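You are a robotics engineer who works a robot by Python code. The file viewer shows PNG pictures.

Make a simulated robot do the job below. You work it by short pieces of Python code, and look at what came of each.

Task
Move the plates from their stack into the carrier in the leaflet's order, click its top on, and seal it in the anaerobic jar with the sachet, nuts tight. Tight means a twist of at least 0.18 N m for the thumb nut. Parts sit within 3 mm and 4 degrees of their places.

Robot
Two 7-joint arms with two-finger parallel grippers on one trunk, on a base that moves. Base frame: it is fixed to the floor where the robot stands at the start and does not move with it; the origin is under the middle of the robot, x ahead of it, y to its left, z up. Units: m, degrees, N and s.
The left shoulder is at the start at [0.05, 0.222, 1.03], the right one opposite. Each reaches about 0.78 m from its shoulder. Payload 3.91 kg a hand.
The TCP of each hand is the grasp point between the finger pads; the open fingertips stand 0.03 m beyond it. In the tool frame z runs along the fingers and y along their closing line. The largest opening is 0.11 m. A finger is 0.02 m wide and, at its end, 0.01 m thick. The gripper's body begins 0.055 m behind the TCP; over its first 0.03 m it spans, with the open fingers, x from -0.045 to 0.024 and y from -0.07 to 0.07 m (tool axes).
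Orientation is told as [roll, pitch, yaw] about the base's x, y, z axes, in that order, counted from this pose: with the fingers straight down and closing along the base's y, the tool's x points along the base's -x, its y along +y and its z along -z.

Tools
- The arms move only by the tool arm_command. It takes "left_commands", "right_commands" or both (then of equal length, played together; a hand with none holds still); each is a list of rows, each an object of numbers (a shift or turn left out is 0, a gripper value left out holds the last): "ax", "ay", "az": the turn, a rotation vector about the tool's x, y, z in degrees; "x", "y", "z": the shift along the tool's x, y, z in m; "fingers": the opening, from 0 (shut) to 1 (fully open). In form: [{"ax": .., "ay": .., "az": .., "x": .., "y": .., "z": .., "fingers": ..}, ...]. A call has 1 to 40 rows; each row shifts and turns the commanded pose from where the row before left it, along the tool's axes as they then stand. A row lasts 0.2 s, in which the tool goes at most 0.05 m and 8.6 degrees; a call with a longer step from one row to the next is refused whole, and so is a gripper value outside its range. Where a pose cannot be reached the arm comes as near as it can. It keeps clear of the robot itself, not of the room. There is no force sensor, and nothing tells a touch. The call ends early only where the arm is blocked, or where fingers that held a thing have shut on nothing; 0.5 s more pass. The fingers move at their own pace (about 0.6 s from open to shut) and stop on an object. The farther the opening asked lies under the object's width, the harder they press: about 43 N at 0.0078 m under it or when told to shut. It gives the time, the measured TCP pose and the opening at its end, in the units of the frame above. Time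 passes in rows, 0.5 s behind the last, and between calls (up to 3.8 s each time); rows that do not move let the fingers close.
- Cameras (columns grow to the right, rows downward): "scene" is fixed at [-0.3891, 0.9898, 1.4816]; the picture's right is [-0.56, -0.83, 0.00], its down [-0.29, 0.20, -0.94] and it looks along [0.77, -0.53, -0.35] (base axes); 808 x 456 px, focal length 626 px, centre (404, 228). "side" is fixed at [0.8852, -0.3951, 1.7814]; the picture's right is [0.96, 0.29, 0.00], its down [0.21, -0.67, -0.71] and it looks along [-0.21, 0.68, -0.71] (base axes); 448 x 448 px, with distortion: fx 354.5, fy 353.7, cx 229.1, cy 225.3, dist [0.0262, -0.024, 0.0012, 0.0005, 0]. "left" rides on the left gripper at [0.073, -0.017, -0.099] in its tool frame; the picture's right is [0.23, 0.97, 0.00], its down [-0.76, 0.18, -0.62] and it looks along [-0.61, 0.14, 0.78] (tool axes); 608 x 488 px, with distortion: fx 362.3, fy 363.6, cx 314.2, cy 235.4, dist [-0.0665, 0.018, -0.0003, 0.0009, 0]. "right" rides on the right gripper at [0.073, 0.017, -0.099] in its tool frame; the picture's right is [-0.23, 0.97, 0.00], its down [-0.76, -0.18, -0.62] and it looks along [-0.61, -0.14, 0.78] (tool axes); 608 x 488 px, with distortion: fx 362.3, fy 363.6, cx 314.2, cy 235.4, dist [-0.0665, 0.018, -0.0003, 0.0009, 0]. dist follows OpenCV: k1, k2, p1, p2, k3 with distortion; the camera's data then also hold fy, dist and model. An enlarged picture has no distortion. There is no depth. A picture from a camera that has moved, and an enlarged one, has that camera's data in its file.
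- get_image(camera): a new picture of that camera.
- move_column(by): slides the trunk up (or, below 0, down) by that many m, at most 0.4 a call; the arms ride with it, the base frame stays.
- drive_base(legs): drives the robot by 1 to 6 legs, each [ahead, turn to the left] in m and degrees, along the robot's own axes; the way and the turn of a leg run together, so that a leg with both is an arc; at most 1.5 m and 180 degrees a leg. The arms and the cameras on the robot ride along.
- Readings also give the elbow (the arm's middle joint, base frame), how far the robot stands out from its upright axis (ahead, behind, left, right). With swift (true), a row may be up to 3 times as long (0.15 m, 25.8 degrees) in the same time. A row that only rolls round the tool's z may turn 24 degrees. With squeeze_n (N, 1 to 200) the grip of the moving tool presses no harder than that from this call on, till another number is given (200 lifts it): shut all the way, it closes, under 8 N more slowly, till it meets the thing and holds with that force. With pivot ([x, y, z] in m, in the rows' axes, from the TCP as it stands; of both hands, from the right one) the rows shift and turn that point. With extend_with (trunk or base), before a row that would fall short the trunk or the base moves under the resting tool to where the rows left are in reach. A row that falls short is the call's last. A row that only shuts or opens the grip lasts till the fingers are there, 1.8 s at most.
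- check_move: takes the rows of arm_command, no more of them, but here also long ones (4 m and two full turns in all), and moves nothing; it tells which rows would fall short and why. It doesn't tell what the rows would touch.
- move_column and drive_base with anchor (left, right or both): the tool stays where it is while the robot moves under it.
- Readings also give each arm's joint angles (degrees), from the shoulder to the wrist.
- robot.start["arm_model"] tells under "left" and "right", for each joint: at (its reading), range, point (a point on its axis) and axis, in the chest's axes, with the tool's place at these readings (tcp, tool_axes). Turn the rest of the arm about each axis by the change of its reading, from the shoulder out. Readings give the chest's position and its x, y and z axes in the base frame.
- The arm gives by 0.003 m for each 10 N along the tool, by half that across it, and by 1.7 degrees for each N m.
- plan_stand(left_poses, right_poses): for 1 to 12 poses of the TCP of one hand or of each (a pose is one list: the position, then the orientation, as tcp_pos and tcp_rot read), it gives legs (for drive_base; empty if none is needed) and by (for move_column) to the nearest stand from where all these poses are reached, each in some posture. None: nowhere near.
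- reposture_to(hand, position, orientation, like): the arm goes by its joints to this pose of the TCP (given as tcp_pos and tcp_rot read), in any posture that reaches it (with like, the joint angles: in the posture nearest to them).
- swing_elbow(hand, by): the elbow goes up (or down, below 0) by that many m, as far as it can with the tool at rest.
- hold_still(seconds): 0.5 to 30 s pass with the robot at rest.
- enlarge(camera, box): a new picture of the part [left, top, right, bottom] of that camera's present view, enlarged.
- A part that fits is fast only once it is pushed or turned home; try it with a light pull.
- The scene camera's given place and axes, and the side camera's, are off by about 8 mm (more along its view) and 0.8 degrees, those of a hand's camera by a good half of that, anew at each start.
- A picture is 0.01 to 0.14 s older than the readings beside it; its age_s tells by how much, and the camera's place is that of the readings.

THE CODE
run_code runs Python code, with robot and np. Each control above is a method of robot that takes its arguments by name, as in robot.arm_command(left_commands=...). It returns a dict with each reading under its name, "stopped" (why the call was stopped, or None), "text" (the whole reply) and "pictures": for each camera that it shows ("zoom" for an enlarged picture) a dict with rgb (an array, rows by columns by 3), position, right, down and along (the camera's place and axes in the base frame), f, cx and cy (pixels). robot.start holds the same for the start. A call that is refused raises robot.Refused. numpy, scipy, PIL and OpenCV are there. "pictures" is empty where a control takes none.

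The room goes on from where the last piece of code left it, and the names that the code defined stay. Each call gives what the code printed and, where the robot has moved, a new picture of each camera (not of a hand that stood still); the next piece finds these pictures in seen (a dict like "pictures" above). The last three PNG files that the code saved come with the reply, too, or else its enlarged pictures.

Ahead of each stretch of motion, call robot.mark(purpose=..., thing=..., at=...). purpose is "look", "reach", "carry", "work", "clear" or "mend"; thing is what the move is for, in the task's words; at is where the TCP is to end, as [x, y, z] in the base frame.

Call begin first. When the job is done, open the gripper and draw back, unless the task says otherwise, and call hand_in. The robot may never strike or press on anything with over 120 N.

Request:
begin()

```text
The code runs in /workdir/runs/start0.
t: 0.0
left_tcp_pos: [0.2668, 0.3746, 1.1825]
left_tcp_rot: [0.2, 0.0, 0.1]
left_opening: 0.11
left_joint angles: [13.7, 133.3, 19.2, 92.7, 139.2, -115.0, 16.7]
left_elbow: [0.0208, 0.4357, 1.2375]
right_tcp_pos: [0.3405, 0.0276, 1.2302]
right_tcp_rot: [0.0, 0.0, 0.0]
right_opening: 0.1097
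right_joint angles: [149.5, -3.0, -103.1, 50.4, 147.6, -115.2, 60.0]
right_elbow: [0.2051, -0.1884, 1.2843]
trunk travel left (down, up): [-0.272, 0.211]
robot x, y, heading: [-0.0027, -0.0012, -0.2]
stands out: [0.387, 0.293, 0.504, 0.293]
chest position: [0.0006, -0.0, 1.0298]
chest axes: [[1.0, 0.0, 0.0], [0.0, 1.0, 0.0], [0.0, 0.0, 1.0]]
at 0 s; pictures: scene, right, left, side
```

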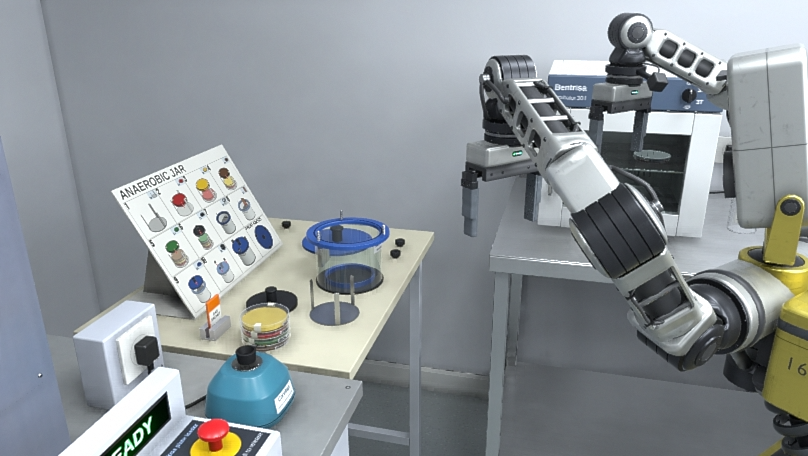

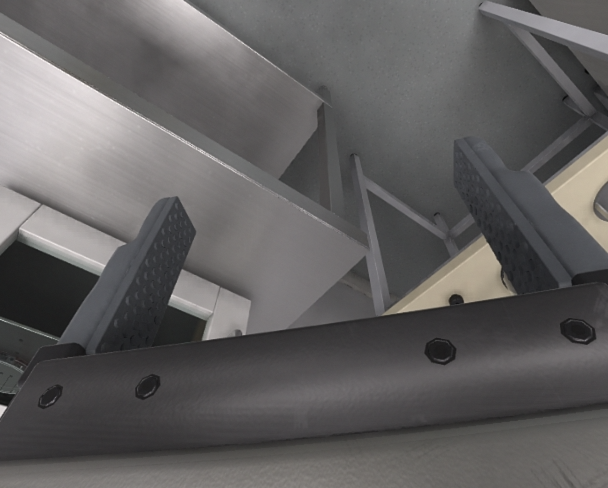

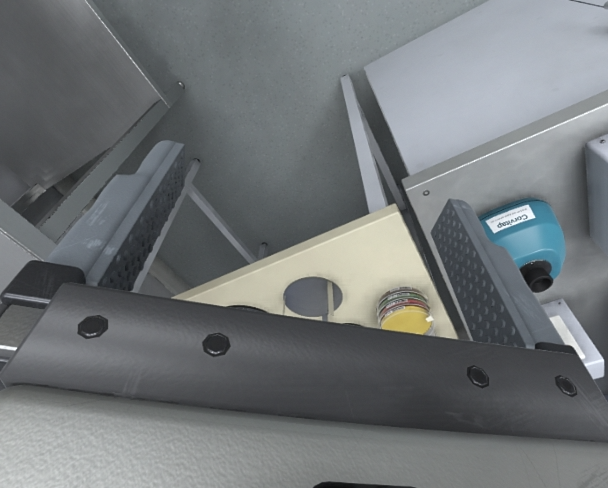

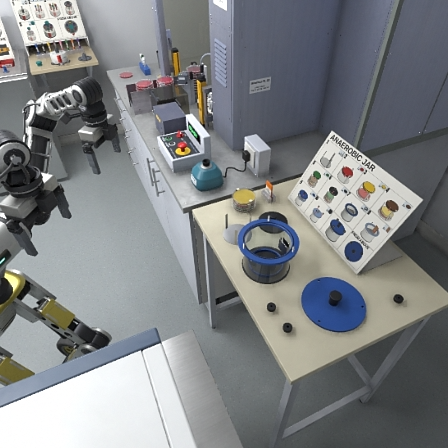

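```python
from PIL import Image
import cv2
print(robot.start.keys())
print(robot.start['text'])
print(robot.start['arm_model'])
def save(p,name): Image.fromarray(p['rgb']).save(name)
r=robot.enlarge(camera='scene',box=[100,135,300,325]); save(r['pictures']['zoom'],'a.png'); print(r['pictures']['zoom']['rgb'].shape)
r=robot.enlarge(camera='side',box=[280,125,430,280]); save(r['pictures']['zoom'],'b.png')
r=robot.enlarge(camera='scene',box=[185,200,425,360]); save(r['pictures']['zoom'],'c.png')
print({k:v for k,v in r['pictures']['zoom'].items() if k!='rgb'})
for c,p in robot.start['pictures'].items(): print(c,{k:v for k,v in p.items() if k!='rgb'})
```

```text
dict_keys(['stopped', 'text', 't', 'left_tcp_pos', 'left_tcp_rot', 'left_opening', 'left_joint angles', 'left_elbow', 'right_tcp_pos', 'right_tcp_rot', 'right_opening', 'right_joint angles', 'right_elbow', 'trunk travel left (down, up)', 'robot x, y, heading', 'stands out', 'chest position', 'chest axes', 'pictures', 'arm_model'])
t: 0.0
left_tcp_pos: [0.2668, 0.3746, 1.1825]
left_tcp_rot: [0.2, 0.0, 0.1]
left_opening: 0.11
left_joint angles: [13.7, 133.3, 19.2, 92.7, 139.2, -115.0, 16.7]
left_elbow: [0.0208, 0.4357, 1.2375]
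right_tcp_pos: [0.3405, 0.0276, 1.2302]
right_tcp_rot: [0.0, 0.0, 0.0]
right_opening: 0.1097
right_joint angles: [149.5, -3.0, -103.1, 50.4, 147.6, -115.2, 60.0]
right_elbow: [0.2051, -0.1884, 1.2843]
trunk travel left (down, up): [-0.272, 0.211]
robot x, y, heading: [-0.0027, -0.0012, -0.2]
stands out: [0.387, 0.293, 0.504, 0.293]
chest position: [0.0006, -0.0, 1.0298]
chest axes: [[1.0, 0.0, 0.0], [0.0, 1.0, 0.0], [0.0, 0.0, 1.0]]
{'left': {'at': [13.71, 133.26, 19.17, 92.71, 139.21, -115.0, 16.7], 'range': [[-66.0, 170.0], [-23.0, 147.0], [-147.0, 147.0], [2.0, 144.0], [-164.0, 164.0], [-115.0, 115.0], [-172.0, 172.0]], 'point': [[0.05, 0.1578, 0.0], [0.05, 0.2222, 0.0], [0.0355, 0.2873, 0.0594], [0.0189, 0.4345, 0.2073], [0.0964, 0.4249, 0.2601], [0.2663, 0.3741, 0.3432], [0.2665, 0.3742, 0.2882]], 'axis': [[0.0, -1.0, 0.0], [0.9715, 0.0, 0.237], [0.1624, -0.7283, -0.6658], [0.4821, 0.6473, -0.5905], [-0.8677, 0.2593, -0.4242], [-0.2856, -0.9584, -0.0016], [-0.0021, -0.001, 1.0]], 'slides': [False, False, False, False, False, False, False], 'tcp': [0.2667, 0.3743, 0.1532], 'tool_axes': [[-1.0, -0.0018, -0.0021], [-0.0018, 1.0, 0.001], [0.0021, 0.001, -1.0]]}, 'right': {'at': [149.51, -3.0, -103.07, 50.43, 147.63, -115.16, 59.97], 'range': [[-66.0, 170.0], [-23.0, 147.0], [-147.0, 147.0], [2.0, 144.0], [-164.0, 164.0], [-115.0, 115.0], [-172.0, 172.0]], 'point': [[0.05, -0.1578, 0.0], [0.05, -0.2222, 0.0], [0.0952, -0.2176, 0.0768], [0.2042, -0.1872, 0.2529], [0.2516, -0.1266, 0.3075], [0.3403, 0.0268, 0.3909], [0.3403, 0.0268, 0.3359]], 'axis': [[0.0, -1.0, 0.0], [0.8617, 0.0, -0.5073], [0.5066, 0.0524, 0.8606], [-0.8454, 0.2259, 0.484], [0.453, 0.7832, 0.4259], [0.8655, -0.5009, 0.0004], [0.0008, 0.0004, -1.0]], 'slides': [False, False, False, False, False, False, False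], 'tcp': [0.3404, 0.0269, 0.2009], 'tool_axes': [[-1.0, 0.0006, -0.0008], [0.0006, 1.0, 0.0005], [0.0008, 0.0004, -1.0]]}}
(456, 808, 3)
{'position': array([-0.3891,  0.9898,  1.4816]), 'right': array([-0.5632, -0.8263,  0.    ]), 'down': array([-0.2883,  0.1964, -0.9372]), 'along': array([ 0.7744, -0.5278, -0.3488]), 'f': 1785.3, 'cx': 686.2, 'cy': 79.8, 'age_s': 0.086}
scene {'position': array([-0.3891,  0.9898,  1.4816]), 'right': array([-0.5632, -0.8263,  0.    ]), 'down': array([-0.2883,  0.1964, -0.9372]), 'along': array([ 0.7744, -0.5278, -0.3488]), 'f': 626.4, 'cx': 404.0, 'cy': 228.0, 'age_s': 0.086}
right {'position': array([0.2677, 0.0451, 1.3287]), 'right': array([0.2279, 0.9737, 0.002 ]), 'down': array([ 0.7609, -0.1793,  0.6236]), 'along': array([ 0.6076, -0.1406, -0.7818]), 'f': 362.3, 'cx': 314.2, 'cy': 235.4, 'fy': 363.6, 'dist': array([-0.0665,  0.018 , -0.0003,  0.0009,  0.    ]), 'model': 'radial', 'age_s': 0.087}
left {'position': array([0.1939, 0.3558, 1.2807]), 'right': array([-2.274e-01,  9.738e-01, -3.000e-04]), 'down': array([0.7605, 0.1777, 0.6246]), 'along': array([ 0.6083,  0.1418, -0.7809]), 'f': 362.3, 'cx': 314.2, 'cy': 235.4, 'fy': 363.6, 'dist': array([-0.0665,  0.018 , -0.0003,  0.0009,  0.    ]), 'model': 'radial', 'age_s': 0.102}
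side {'position': array([ 0.8852, -0.3951,  1.7814]), 'right': array([0.9557, 0.2944, 0.    ]), 'down': array([ 0.2077, -0.6741, -0.7088]), 'along': array([-0.2087,  0.6774, -0.7054]), 'f': 354.5, 'cx': 229.1, 'cy': 225.3, 'fy': 353.7, 'dist': array([ 0.0262, -0.024 ,  0.0012,  0.0005,  0.    ]), 'model': 'radial', 'age_s': 0.091}
at 0 s; pictures: a.png, b.png, c.png
```

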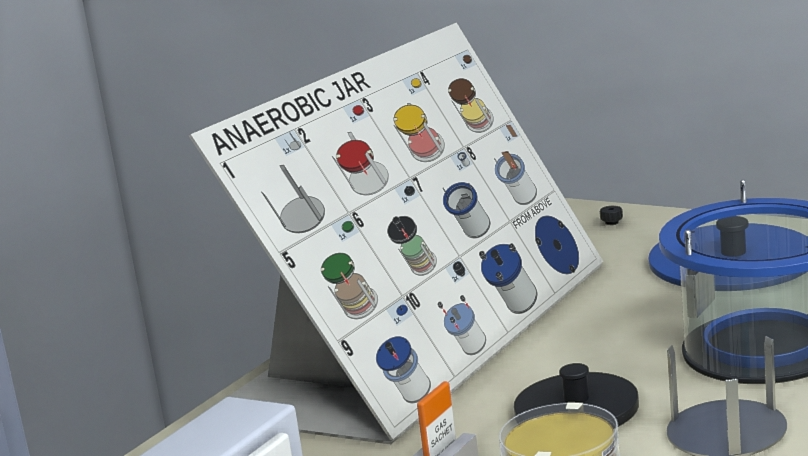

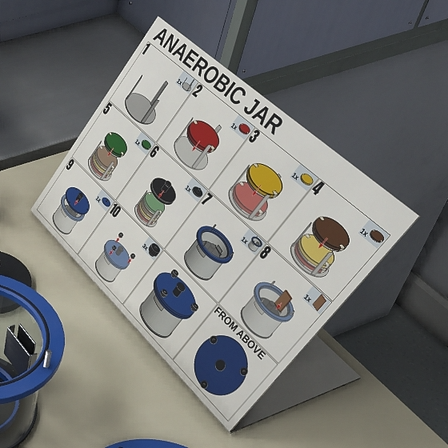

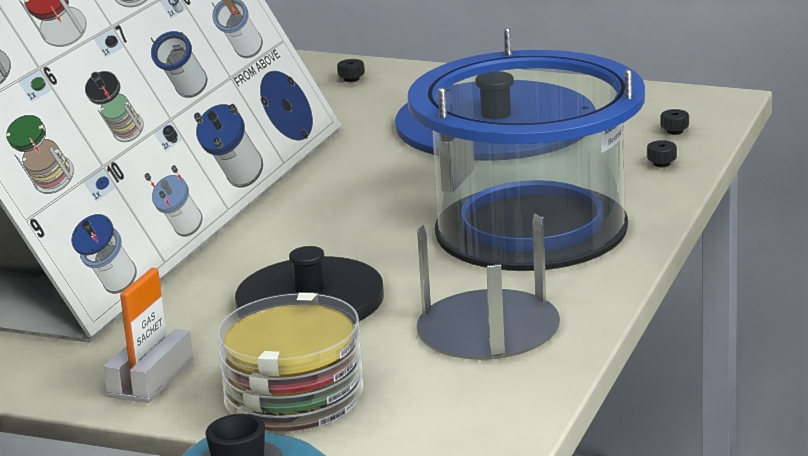

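```python
def zoom(cam,box,name=None):
    r=robot.enlarge(camera=cam,box=box); p=r['pictures']['zoom']
    if name: save(p,name)
    return p
p=zoom('scene',[125,150,260,235],'a.png')
p=zoom('scene',[150,190,290,275],'b.png')
p=zoom('scene',[160,230,295,315],'c.png')
```

```text
at 0 s; pictures: a.png, b.png, c.png
```

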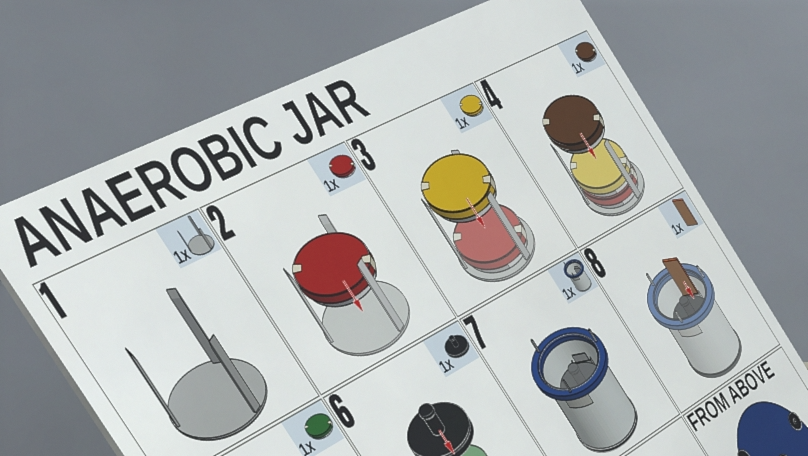

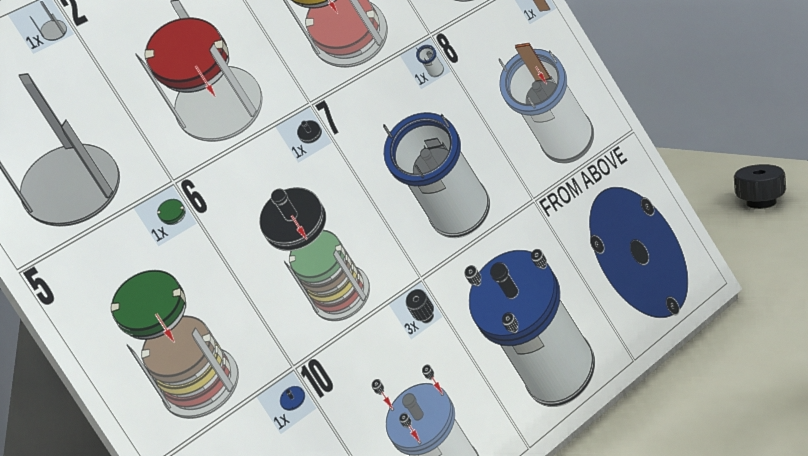

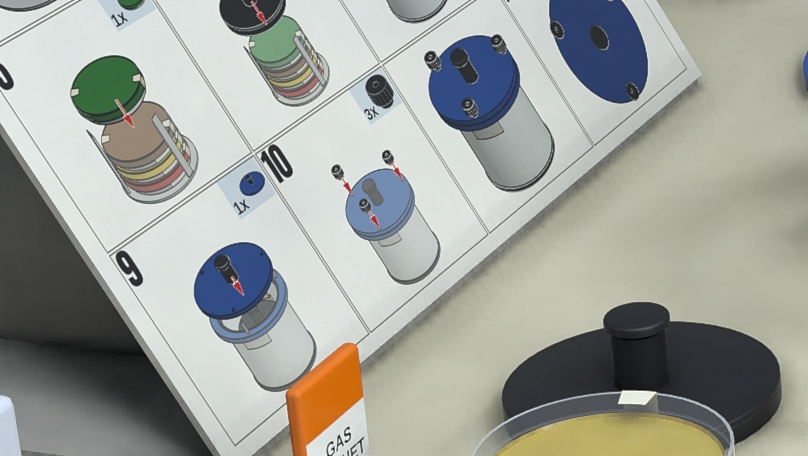

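```python
p=zoom('scene',[185,280,325,360],'a.png')
p=zoom('scene',[280,205,420,300],'b.png')
p=zoom('scene',[260,265,395,340],'c.png')
```

```text
at 0 s; pictures: a.png, b.png, c.png
```

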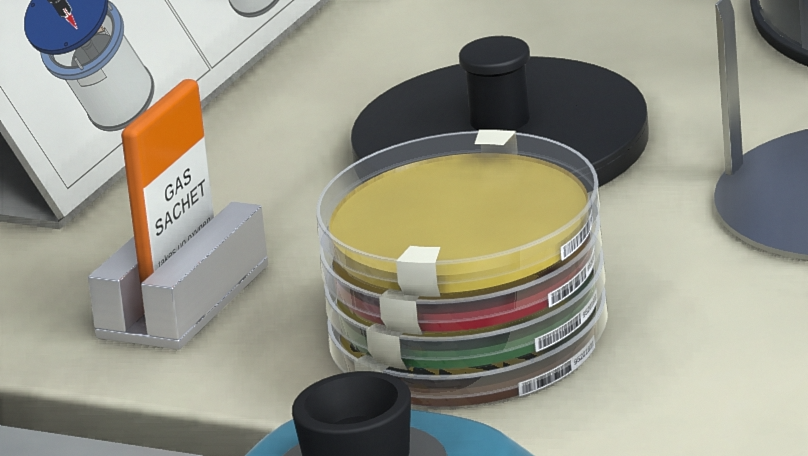

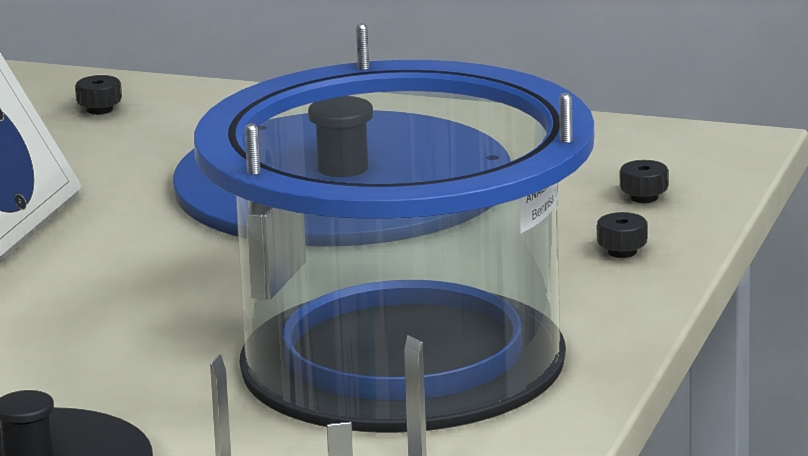

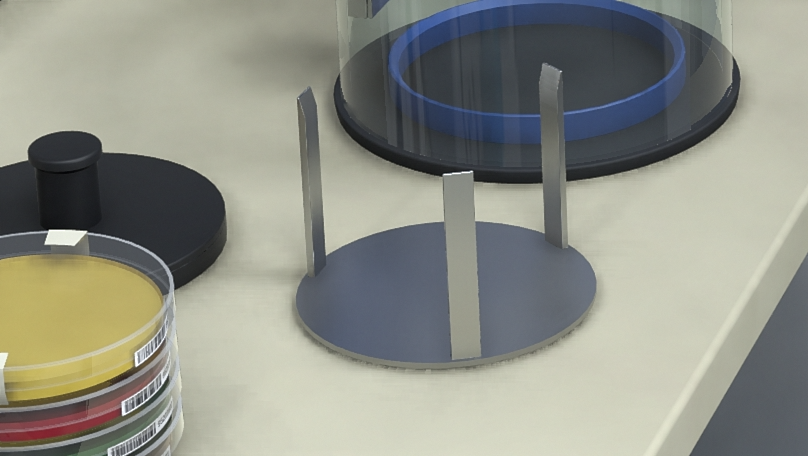

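```python
def up(p,name,k=2): Image.fromarray(p['rgb']).resize((p['rgb'].shape[1]*k,p['rgb'].shape[0]*k),Image.LANCZOS).save(name)
p=zoom('side',[215,170,295,250]);up(p,'a.png')
p=zoom('side',[228,210,308,290]);up(p,'b.png')
p=zoom('side',[260,230,410,380]);up(p,'c.png')
```

```text
at 0 s; pictures: a.png, b.png, c.png
```

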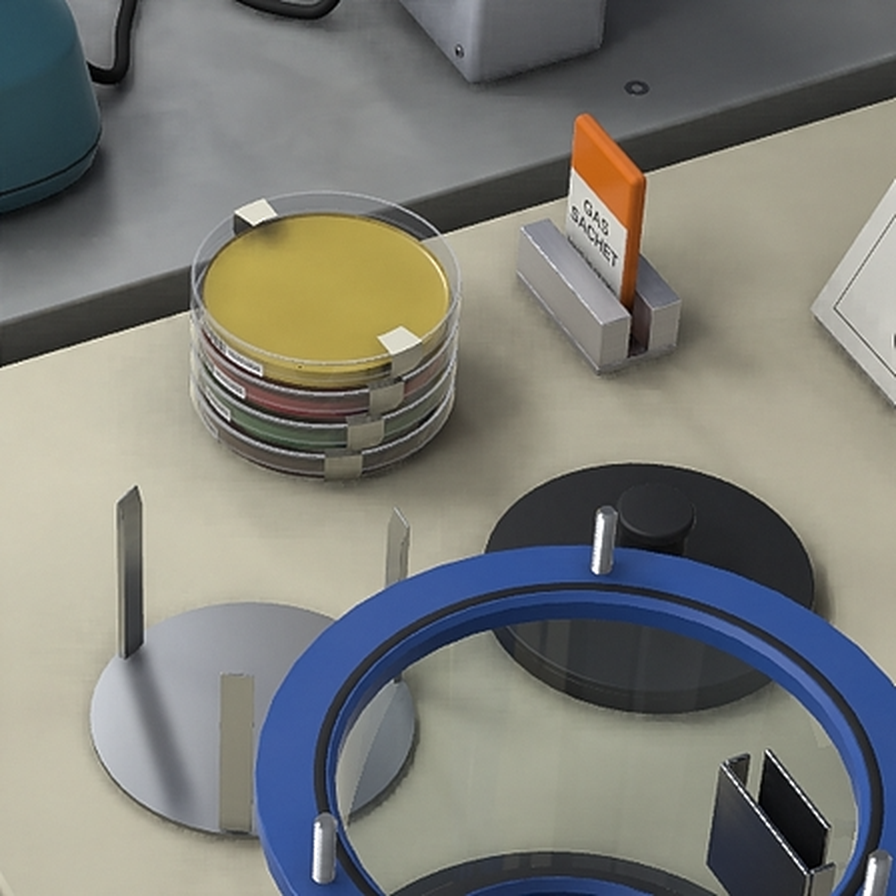

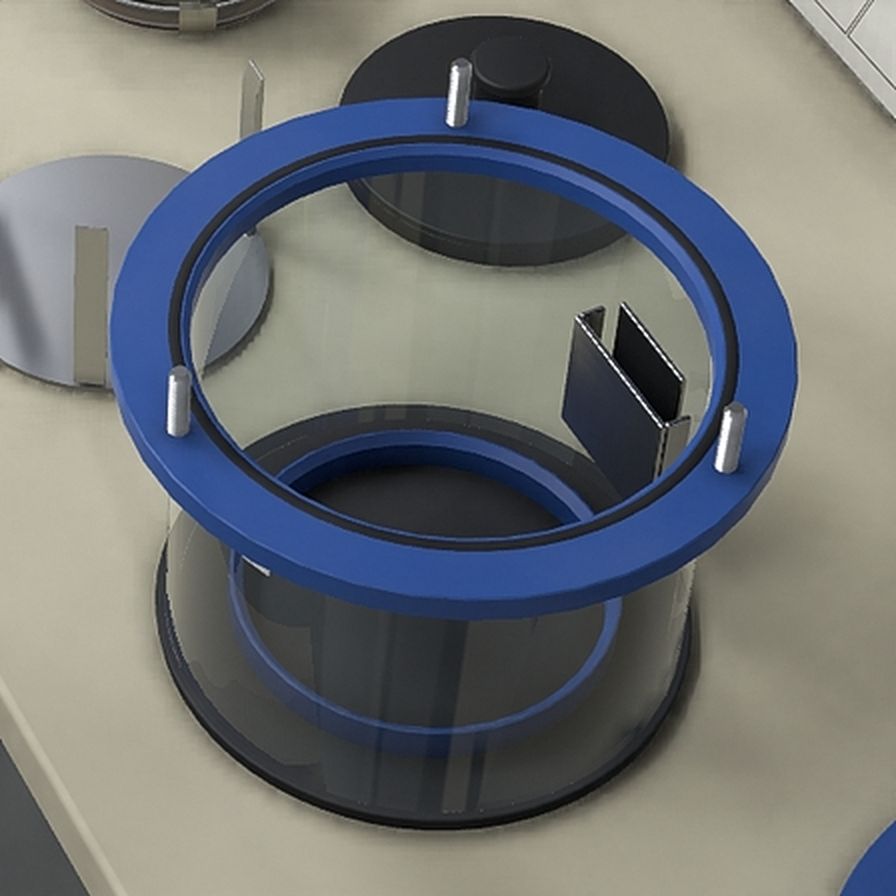

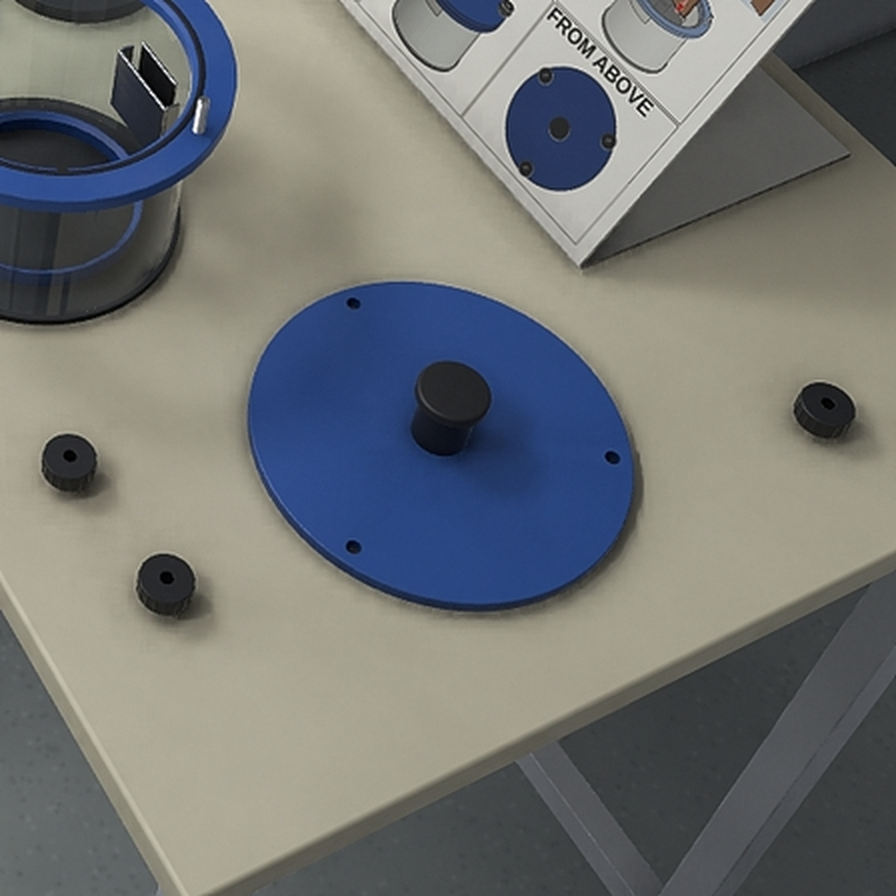

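```python
p=zoom('left',[360,270,450,342],'a.png')
p=zoom('left',[270,260,372,342],'b.png')
p=zoom('scene',[228,300,308,355],'c.png')
```

```text
at 0 s; pictures: a.png, b.png, c.png
```

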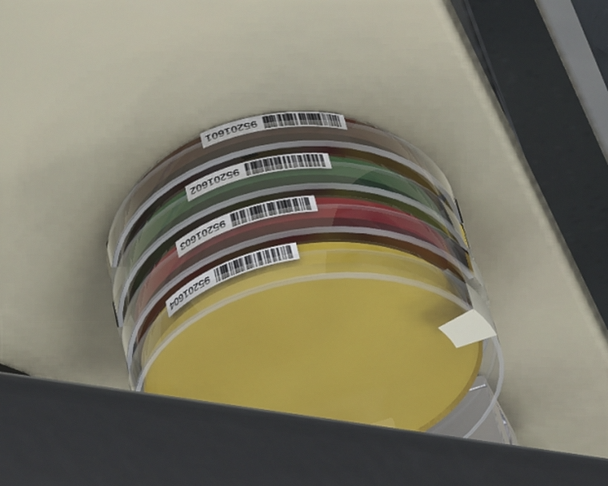

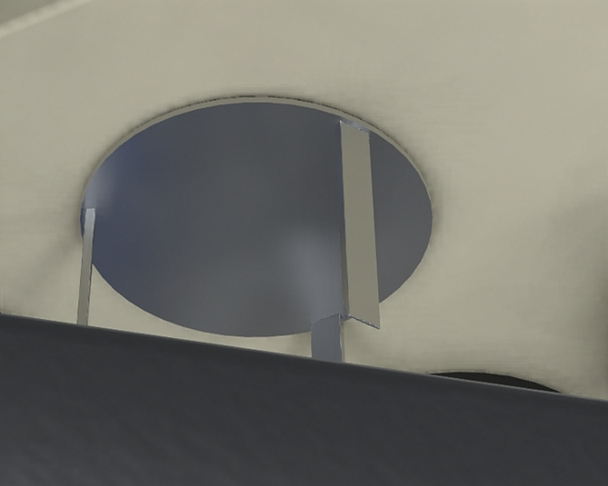

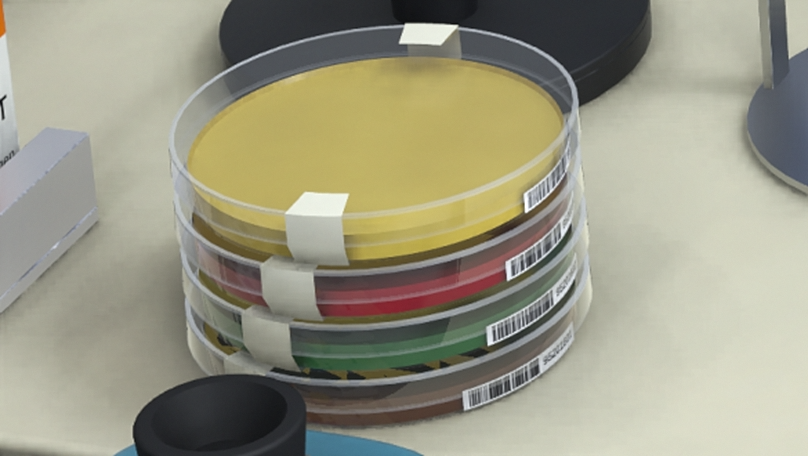

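```python
from scipy.spatial.transform import Rotation as Rot
from scipy.optimize import least_squares
np.set_printoptions(precision=4,suppress=True,linewidth=160)
def camR(p):
    M=np.array([p['right'],p['down'],p['along']]).T
    U,S,Vt=np.linalg.svd(M); return U@Vt
def norm_xy(p,u,v):
    fy=p.get('fy',p['f'])
    if p.get('dist') is not None:
        K=np.array([[p['f'],0,p['cx']],[0,fy,p['cy']],[0,0,1.]])
        x,y=cv2.undistortPoints(np.array([[[u,v]]],float),K,np.array(p['dist'],float))[0,0]
    else: x,y=(u-p['cx'])/p['f'],(v-p['cy'])/fy
    return x,y
def ray(p,u,v):
    x,y=norm_xy(p,u,v); d=camR(p)@np.array([x,y,1.]); return np.array(p['position'],float),d/np.linalg.norm(d)
def tri(*rays):
    A=np.zeros((3,3));b=np.zeros(3)
    for o,d in rays:
        M=np.eye(3)-np.outer(d,d);A+=M;b+=M@o
    X=np.linalg.solve(A,b)
    return X,[round(float(np.linalg.norm(np.cross(X-o,d))),4) for o,d in rays]
def onz(p,u,v,z):
    o,d=ray(p,u,v); return o+d*(z-o[2])/d[2]
def proj(p,X):
    X=np.atleast_2d(X); c=(X-p['position'])@camR(p); x=c[:,0]/c[:,2];y=c[:,1]/c[:,2]
    if p.get('dist') is not None:
        k1,k2,p1,p2,k3=p['dist']; r2=x*x+y*y; s=1+k1*r2+k2*r2**2+k3*r2**3
        x,y=x*s+2*p1*x*y+p2*(r2+2*x*x),y*s+p1*(r2+2*y*y)+2*p2*x*y
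    return np.c_[x*p['f']+p['cx'],y*p.get('fy',p['f'])+p['cy']]
Z={}
Z['sc1']=zoom('scene',[185,280,325,360]);Z['sc2']=zoom('scene',[280,205,420,300]);Z['sc3']=zoom('scene',[260,265,395,340])
Z['si1']=zoom('side',[215,170,295,250]);Z['si2']=zoom('side',[228,210,308,290]);Z['si3']=zoom('side',[260,230,410,380])
Z['l1']=zoom('left',[360,270,450,342]);Z['l2']=zoom('left',[270,260,372,342])
for k,p in Z.items(): print(k,{a:b for a,b in p.items() if a!='rgb'})
obs={
'studA':[('sc2',252,126),('si2',461/2,62/2)],
'studB':[('sc2',565,95),('si2',179/2,370/2)],
'studC':[('sc2',362,25),('si2',735/2,406/2)],
'studA0':[('sc2',254,172),('si2',457/2,122/2)],
'studB0':[('sc2',566,141),('si2',179/2,432/2)],
'studC0':[('sc2',363,68),('si2',727/2,467/2)],
'nut1':[('sc2',622,221),('si3',69/2,456/2)],
'nut2':[('sc2',644,168),('si3',166/2,578/2)],
'nut3':[('sc2',98,83),('si3',828/2,403/2)],
'lidknob':[('sc2',341,108),('si3',453/2,391/2)],
'topknob':[('sc1',494,51),('si1',657/2,511/2)],
'post1':[('sc3',458,173),('si1',131/2,491/2)],
'post2':[('sc3',551,66),('si1',236/2,675/2)],
'post3':[('sc3',305,92),('si1',400/2,512/2)],
'sach1':[('sc1',128,130),('si1',582/2,117/2)],
'sach2':[('sc1',194,81),('si1',642/2,175/2)],
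'plate':[('sc1',458,196),('si1',326/2,278/2)],
'carbase':[('sc3',446,292),('si1',254/2,716/2)],
'holder':[('sc1',262,206),('si1',607/2,325/2)],
}
for k,o in obs.items(): print(k,*tri(*[ray(Z[n],u,v) for n,u,v in o]))
S=robot.start['pictures']
print('corner',tri(ray(S['scene'],434,232),ray(S['side'],291,378)))
print('corner',tri(ray(S['scene'],353,374),ray(S['side'],192,210),ray(S['left'],397,209)))
```

```text
sc1 {'position': array([-0.3891,  0.9898,  1.4816]), 'right': array([-0.5632, -0.8263,  0.    ]), 'down': array([-0.2883,  0.1964, -0.9372]), 'along': array([ 0.7744, -0.5278, -0.3488]), 'f': 3570.6, 'cx': 1253.3, 'cy': -296.4, 'age_s': 0.086}
sc2 {'position': array([-0.3891,  0.9898,  1.4816]), 'right': array([-0.5632, -0.8263,  0.    ]), 'down': array([-0.2883,  0.1964, -0.9372]), 'along': array([ 0.7744, -0.5278, -0.3488]), 'f': 3006.8, 'cx': 663.2, 'cy': 110.4, 'age_s': 0.086}
sc3 {'position': array([-0.3891,  0.9898,  1.4816]), 'right': array([-0.5632, -0.8263,  0.    ]), 'down': array([-0.2883,  0.1964, -0.9372]), 'along': array([ 0.7744, -0.5278, -0.3488]), 'f': 3749.3, 'cx': 861.9, 'cy': -217.9, 'age_s': 0.086}
si1 {'position': array([ 0.8852, -0.3951,  1.7814]), 'right': array([0.9557, 0.2944, 0.    ]), 'down': array([ 0.2077, -0.6741, -0.7088]), 'along': array([-0.2087,  0.6774, -0.7054]), 'f': 1980.4, 'cx': 79.6, 'cy': 309.5, 'age_s': 0.091}
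si2 {'position': array([ 0.8852, -0.3951,  1.7814]), 'right': array([0.9557, 0.2944, 0.    ]), 'down': array([ 0.2077, -0.6741, -0.7088]), 'along': array([-0.2087,  0.6774, -0.7054]), 'f': 1982.4, 'cx': 6.8, 'cy': 85.8, 'age_s': 0.091}
si3 {'position': array([ 0.8852, -0.3951,  1.7814]), 'right': array([0.9557, 0.2944, 0.    ]), 'down': array([ 0.2077, -0.6741, -0.7088]), 'along': array([-0.2087,  0.6774, -0.7054]), 'f': 1061.6, 'cx': -91.4, 'cy': -13.8, 'age_s': 0.091}
l1 {'position': array([0.1939, 0.3558, 1.2807]), 'right': array([-0.2274,  0.9738, -0.0003]), 'down': array([0.7605, 0.1777, 0.6246]), 'along': array([ 0.6083,  0.1418, -0.7809]), 'f': 2399.8, 'cx': -303.8, 'cy': -228.0, 'age_s': 0.102}
l2 {'position': array([0.1939, 0.3558, 1.2807]), 'right': array([-0.2274,  0.9738, -0.0003]), 'down': array([0.7605, 0.1777, 0.6246]), 'along': array([ 0.6083,  0.1418, -0.7809]), 'f': 2136.1, 'cx': 263.7, 'cy': -144.7, 'age_s': 0.102}
studA [0.7635 0.4302 1.0033] [0.0017, 0.0017]
studB [0.718  0.2921 1.0033] [0.0017, 0.0017]
studC [0.8604 0.3211 1.0038] [0.0026, 0.0026]
studA0 [0.7645 0.4297 0.9804] [0.0015, 0.0015]
studB0 [0.719  0.2912 0.9799] [0.0016, 0.0016]
studC0 [0.8615 0.3206 0.9806] [0.0024, 0.0024]
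nut1 [0.8333 0.1859 0.8762] [0.0027, 0.0027]
nut2 [0.8906 0.134  0.8763] [0.0033, 0.0033]
nut3 [1.1889 0.3246 0.8773] [0.0047, 0.0047]
lidknob [1.0061 0.2589 0.9028] [0.0036, 0.0036]
topknob [0.7632 0.5478 0.8972] [0.0012, 0.0012]
post1 [0.6074 0.4732 0.9299] [0.0013, 0.0013]
post2 [0.6621 0.4059 0.93  ] [0.0006, 0.0006]
post3 [0.691  0.4876 0.9308] [0.0014, 0.0014]
sach1 [0.7021 0.6995 0.9334] [0.0003, 0.0003]
sach2 [0.7282 0.67   0.9341] [0.002, 0.002]
plate [0.6341 0.613  0.9128] [0.0001, 0.0001]
carbase [0.6541 0.4555 0.8597] [0.0012, 0.0012]
holder [0.7247 0.652  0.8814] [0.0013, 0.0013]
corner (array([0.9232, 0.0005, 0.861 ]), [0.0061, 0.0061])
corner (array([0.448 , 0.5331, 0.8553]), [0.0045, 0.001, 0.0044])
at 0 s; pictures: 022_zoom.png, 023_zoom.png, 024_zoom.png
```

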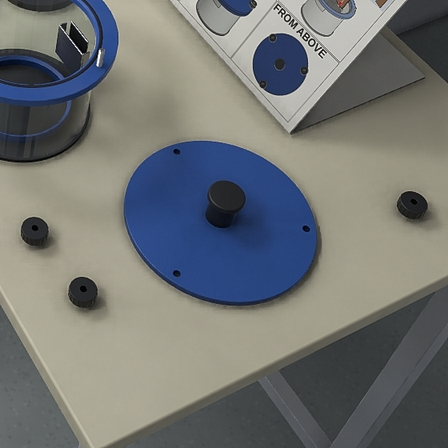

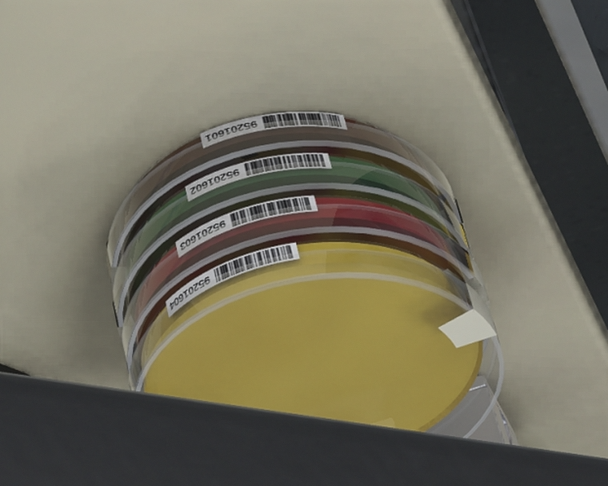

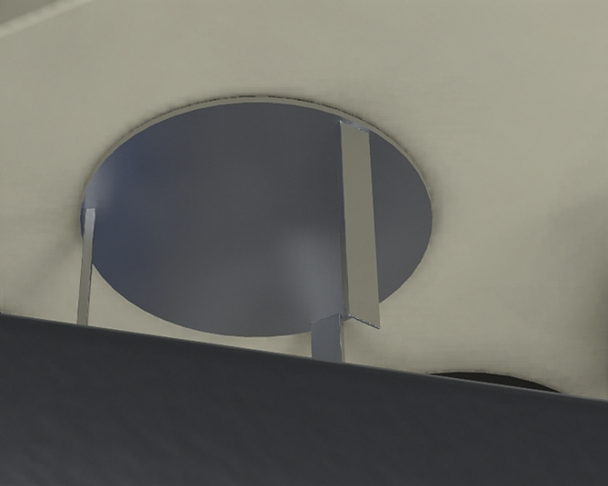

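```python
def topview(p,z,x0,x1,y0,y1,res,grid=0.1):
    # picture: up = +x, left = +y
    W=int((y1-y0)/res);H=int((x1-x0)/res)
    ys=y1-(np.arange(W))*res; xs=x1-(np.arange(H))*res
    Y,X=np.meshgrid(ys,xs); P=np.c_[X.ravel(),Y.ravel(),np.full(X.size,z)]
    uv=proj(p,P); c=(P-p['position'])@camR(p)
    bad=(c[:,2]<0.01)|(np.hypot(c[:,0],c[:,1])/np.abs(c[:,2])>1.3); uv[bad]=-10
    im=cv2.remap(p['rgb'],uv[:,0].reshape(H,W).astype(np.float32),uv[:,1].reshape(H,W).astype(np.float32),cv2.INTER_CUBIC)
    if grid:
        for x in np.arange(np.ceil(x0/grid)*grid,x1,grid):
            r=int(round((x1-x)/res)); cv2.line(im,(0,r),(W,r),(255,0,0),1); cv2.putText(im,'%.2f'%x,(2,r-2),0,0.4,(255,255,0),1)
        for y in np.arange(np.ceil(y0/grid)*grid,y1,grid):
            c=int(round((y1-y)/res)); cv2.line(im,(c,0),(c,H),(255,0,0),1); cv2.putText(im,'%.2f'%y,(c+2,12),0,0.4,(255,255,0),1)
    return im
Image.fromarray(topview(S['side'],0.857,-0.1,1.5,-0.6,1.2,0.002)).save('a.png')
Image.fromarray(topview(S['scene'],0.857,-0.1,1.5,-0.6,1.2,0.002)).save('b.png')
Image.fromarray(topview(S['side'],0.0,-0.5,1.5,-0.6,1.4,0.002,0.2)).save('c.png')
```

```text
at 0 s; pictures: a.png, b.png, c.png
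```

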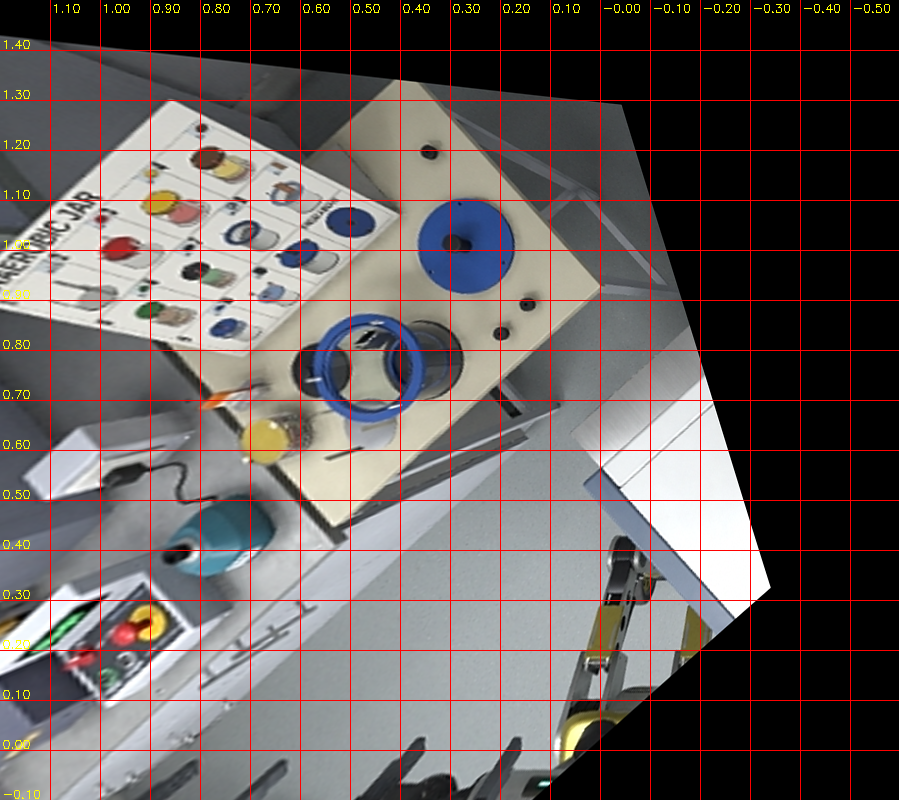

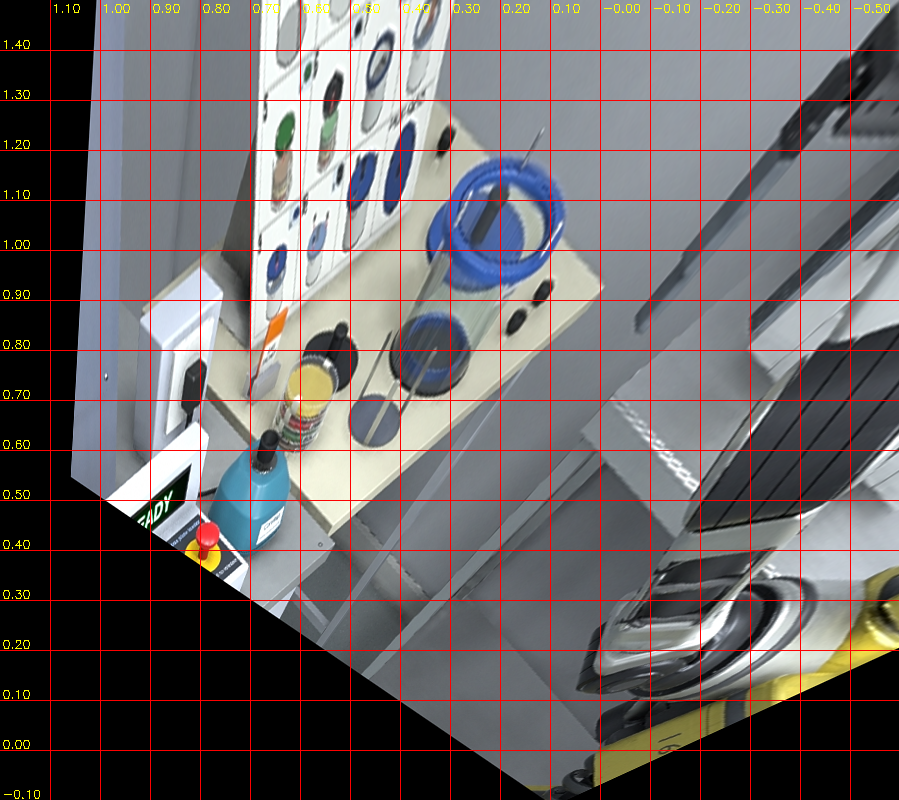

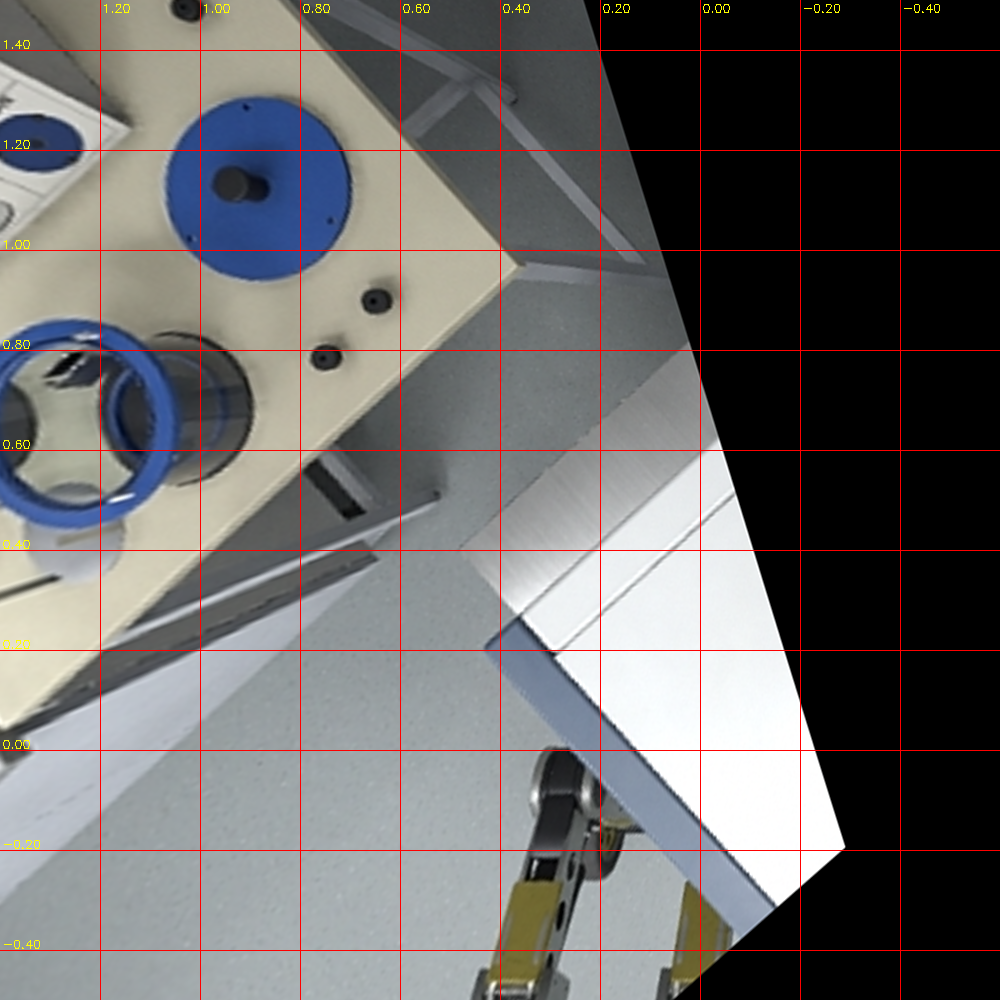

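```python
p=zoom('side',[0,240,160,400]);up(p,'a.png');Z['sb']=p
p=zoom('side',[150,180,330,360]);up(p,'b.png');Z['sl']=p
p=zoom('side',[0,60,200,260]);up(p,'c.png');Z['sr']=p
for nm,P in dict(plate=[0.634,0.613,0.93],car=[0.654,0.4555,0.89],jar=[0.781,0.348,1.1],lid=[1.006,0.259,0.9],nut3=[1.189,0.325,0.89],sach=[0.715,0.685,0.94]).items():
    for h in ('left','right'):
        try:
            r=robot.plan_stand(**{h+'_poses':[P+[0,0,40]]}); print(nm,h,r['text'])
        except Exception as e: print(nm,h,e)
```

```text
plate left legs: [[0.0, 33.7], [0.2704, 0.0], [0.0, -33.7]]
by: 0.0
plate right legs: [[0.0, 53.1], [0.375, 0.0], [0.0, 6.9]]
by: 0.0
car left legs: [[0.0, 45.0], [0.2121, 0.0], [0.0, -45.0]]
by: 0.0
car right legs: [[0.0, 31.0], [0.4373, 0.0], [0.0, -16.0]]
by: 0.0
jar left legs: [[0.0, 26.6], [0.3354, 0.0], [0.0, -26.6]]
by: 0.1
jar right legs: [[0.0, 31.0], [0.4373, 0.0], [0.0, -16.0]]
by: 0.1
lid left legs: [[0.0, 31.0], [0.4373, 0.0], [0.0, -91.0]]
by: 0.0
lid right legs: [[0.0, 31.0], [0.4373, 0.0], [0.0, 29.0]]
by: 0.0
nut3 left legs: None
by: None
nut3 right legs: None
by: None
sach left legs: [[0.0, 36.9], [0.375, 0.0], [0.0, -36.9]]
by: 0.0
sach right legs: [[0.0, 36.9], [0.375, 0.0], [0.0, 53.1]]
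by: 0.0
at 0 s; pictures: scene, side, a.png, b.png, c.png
```

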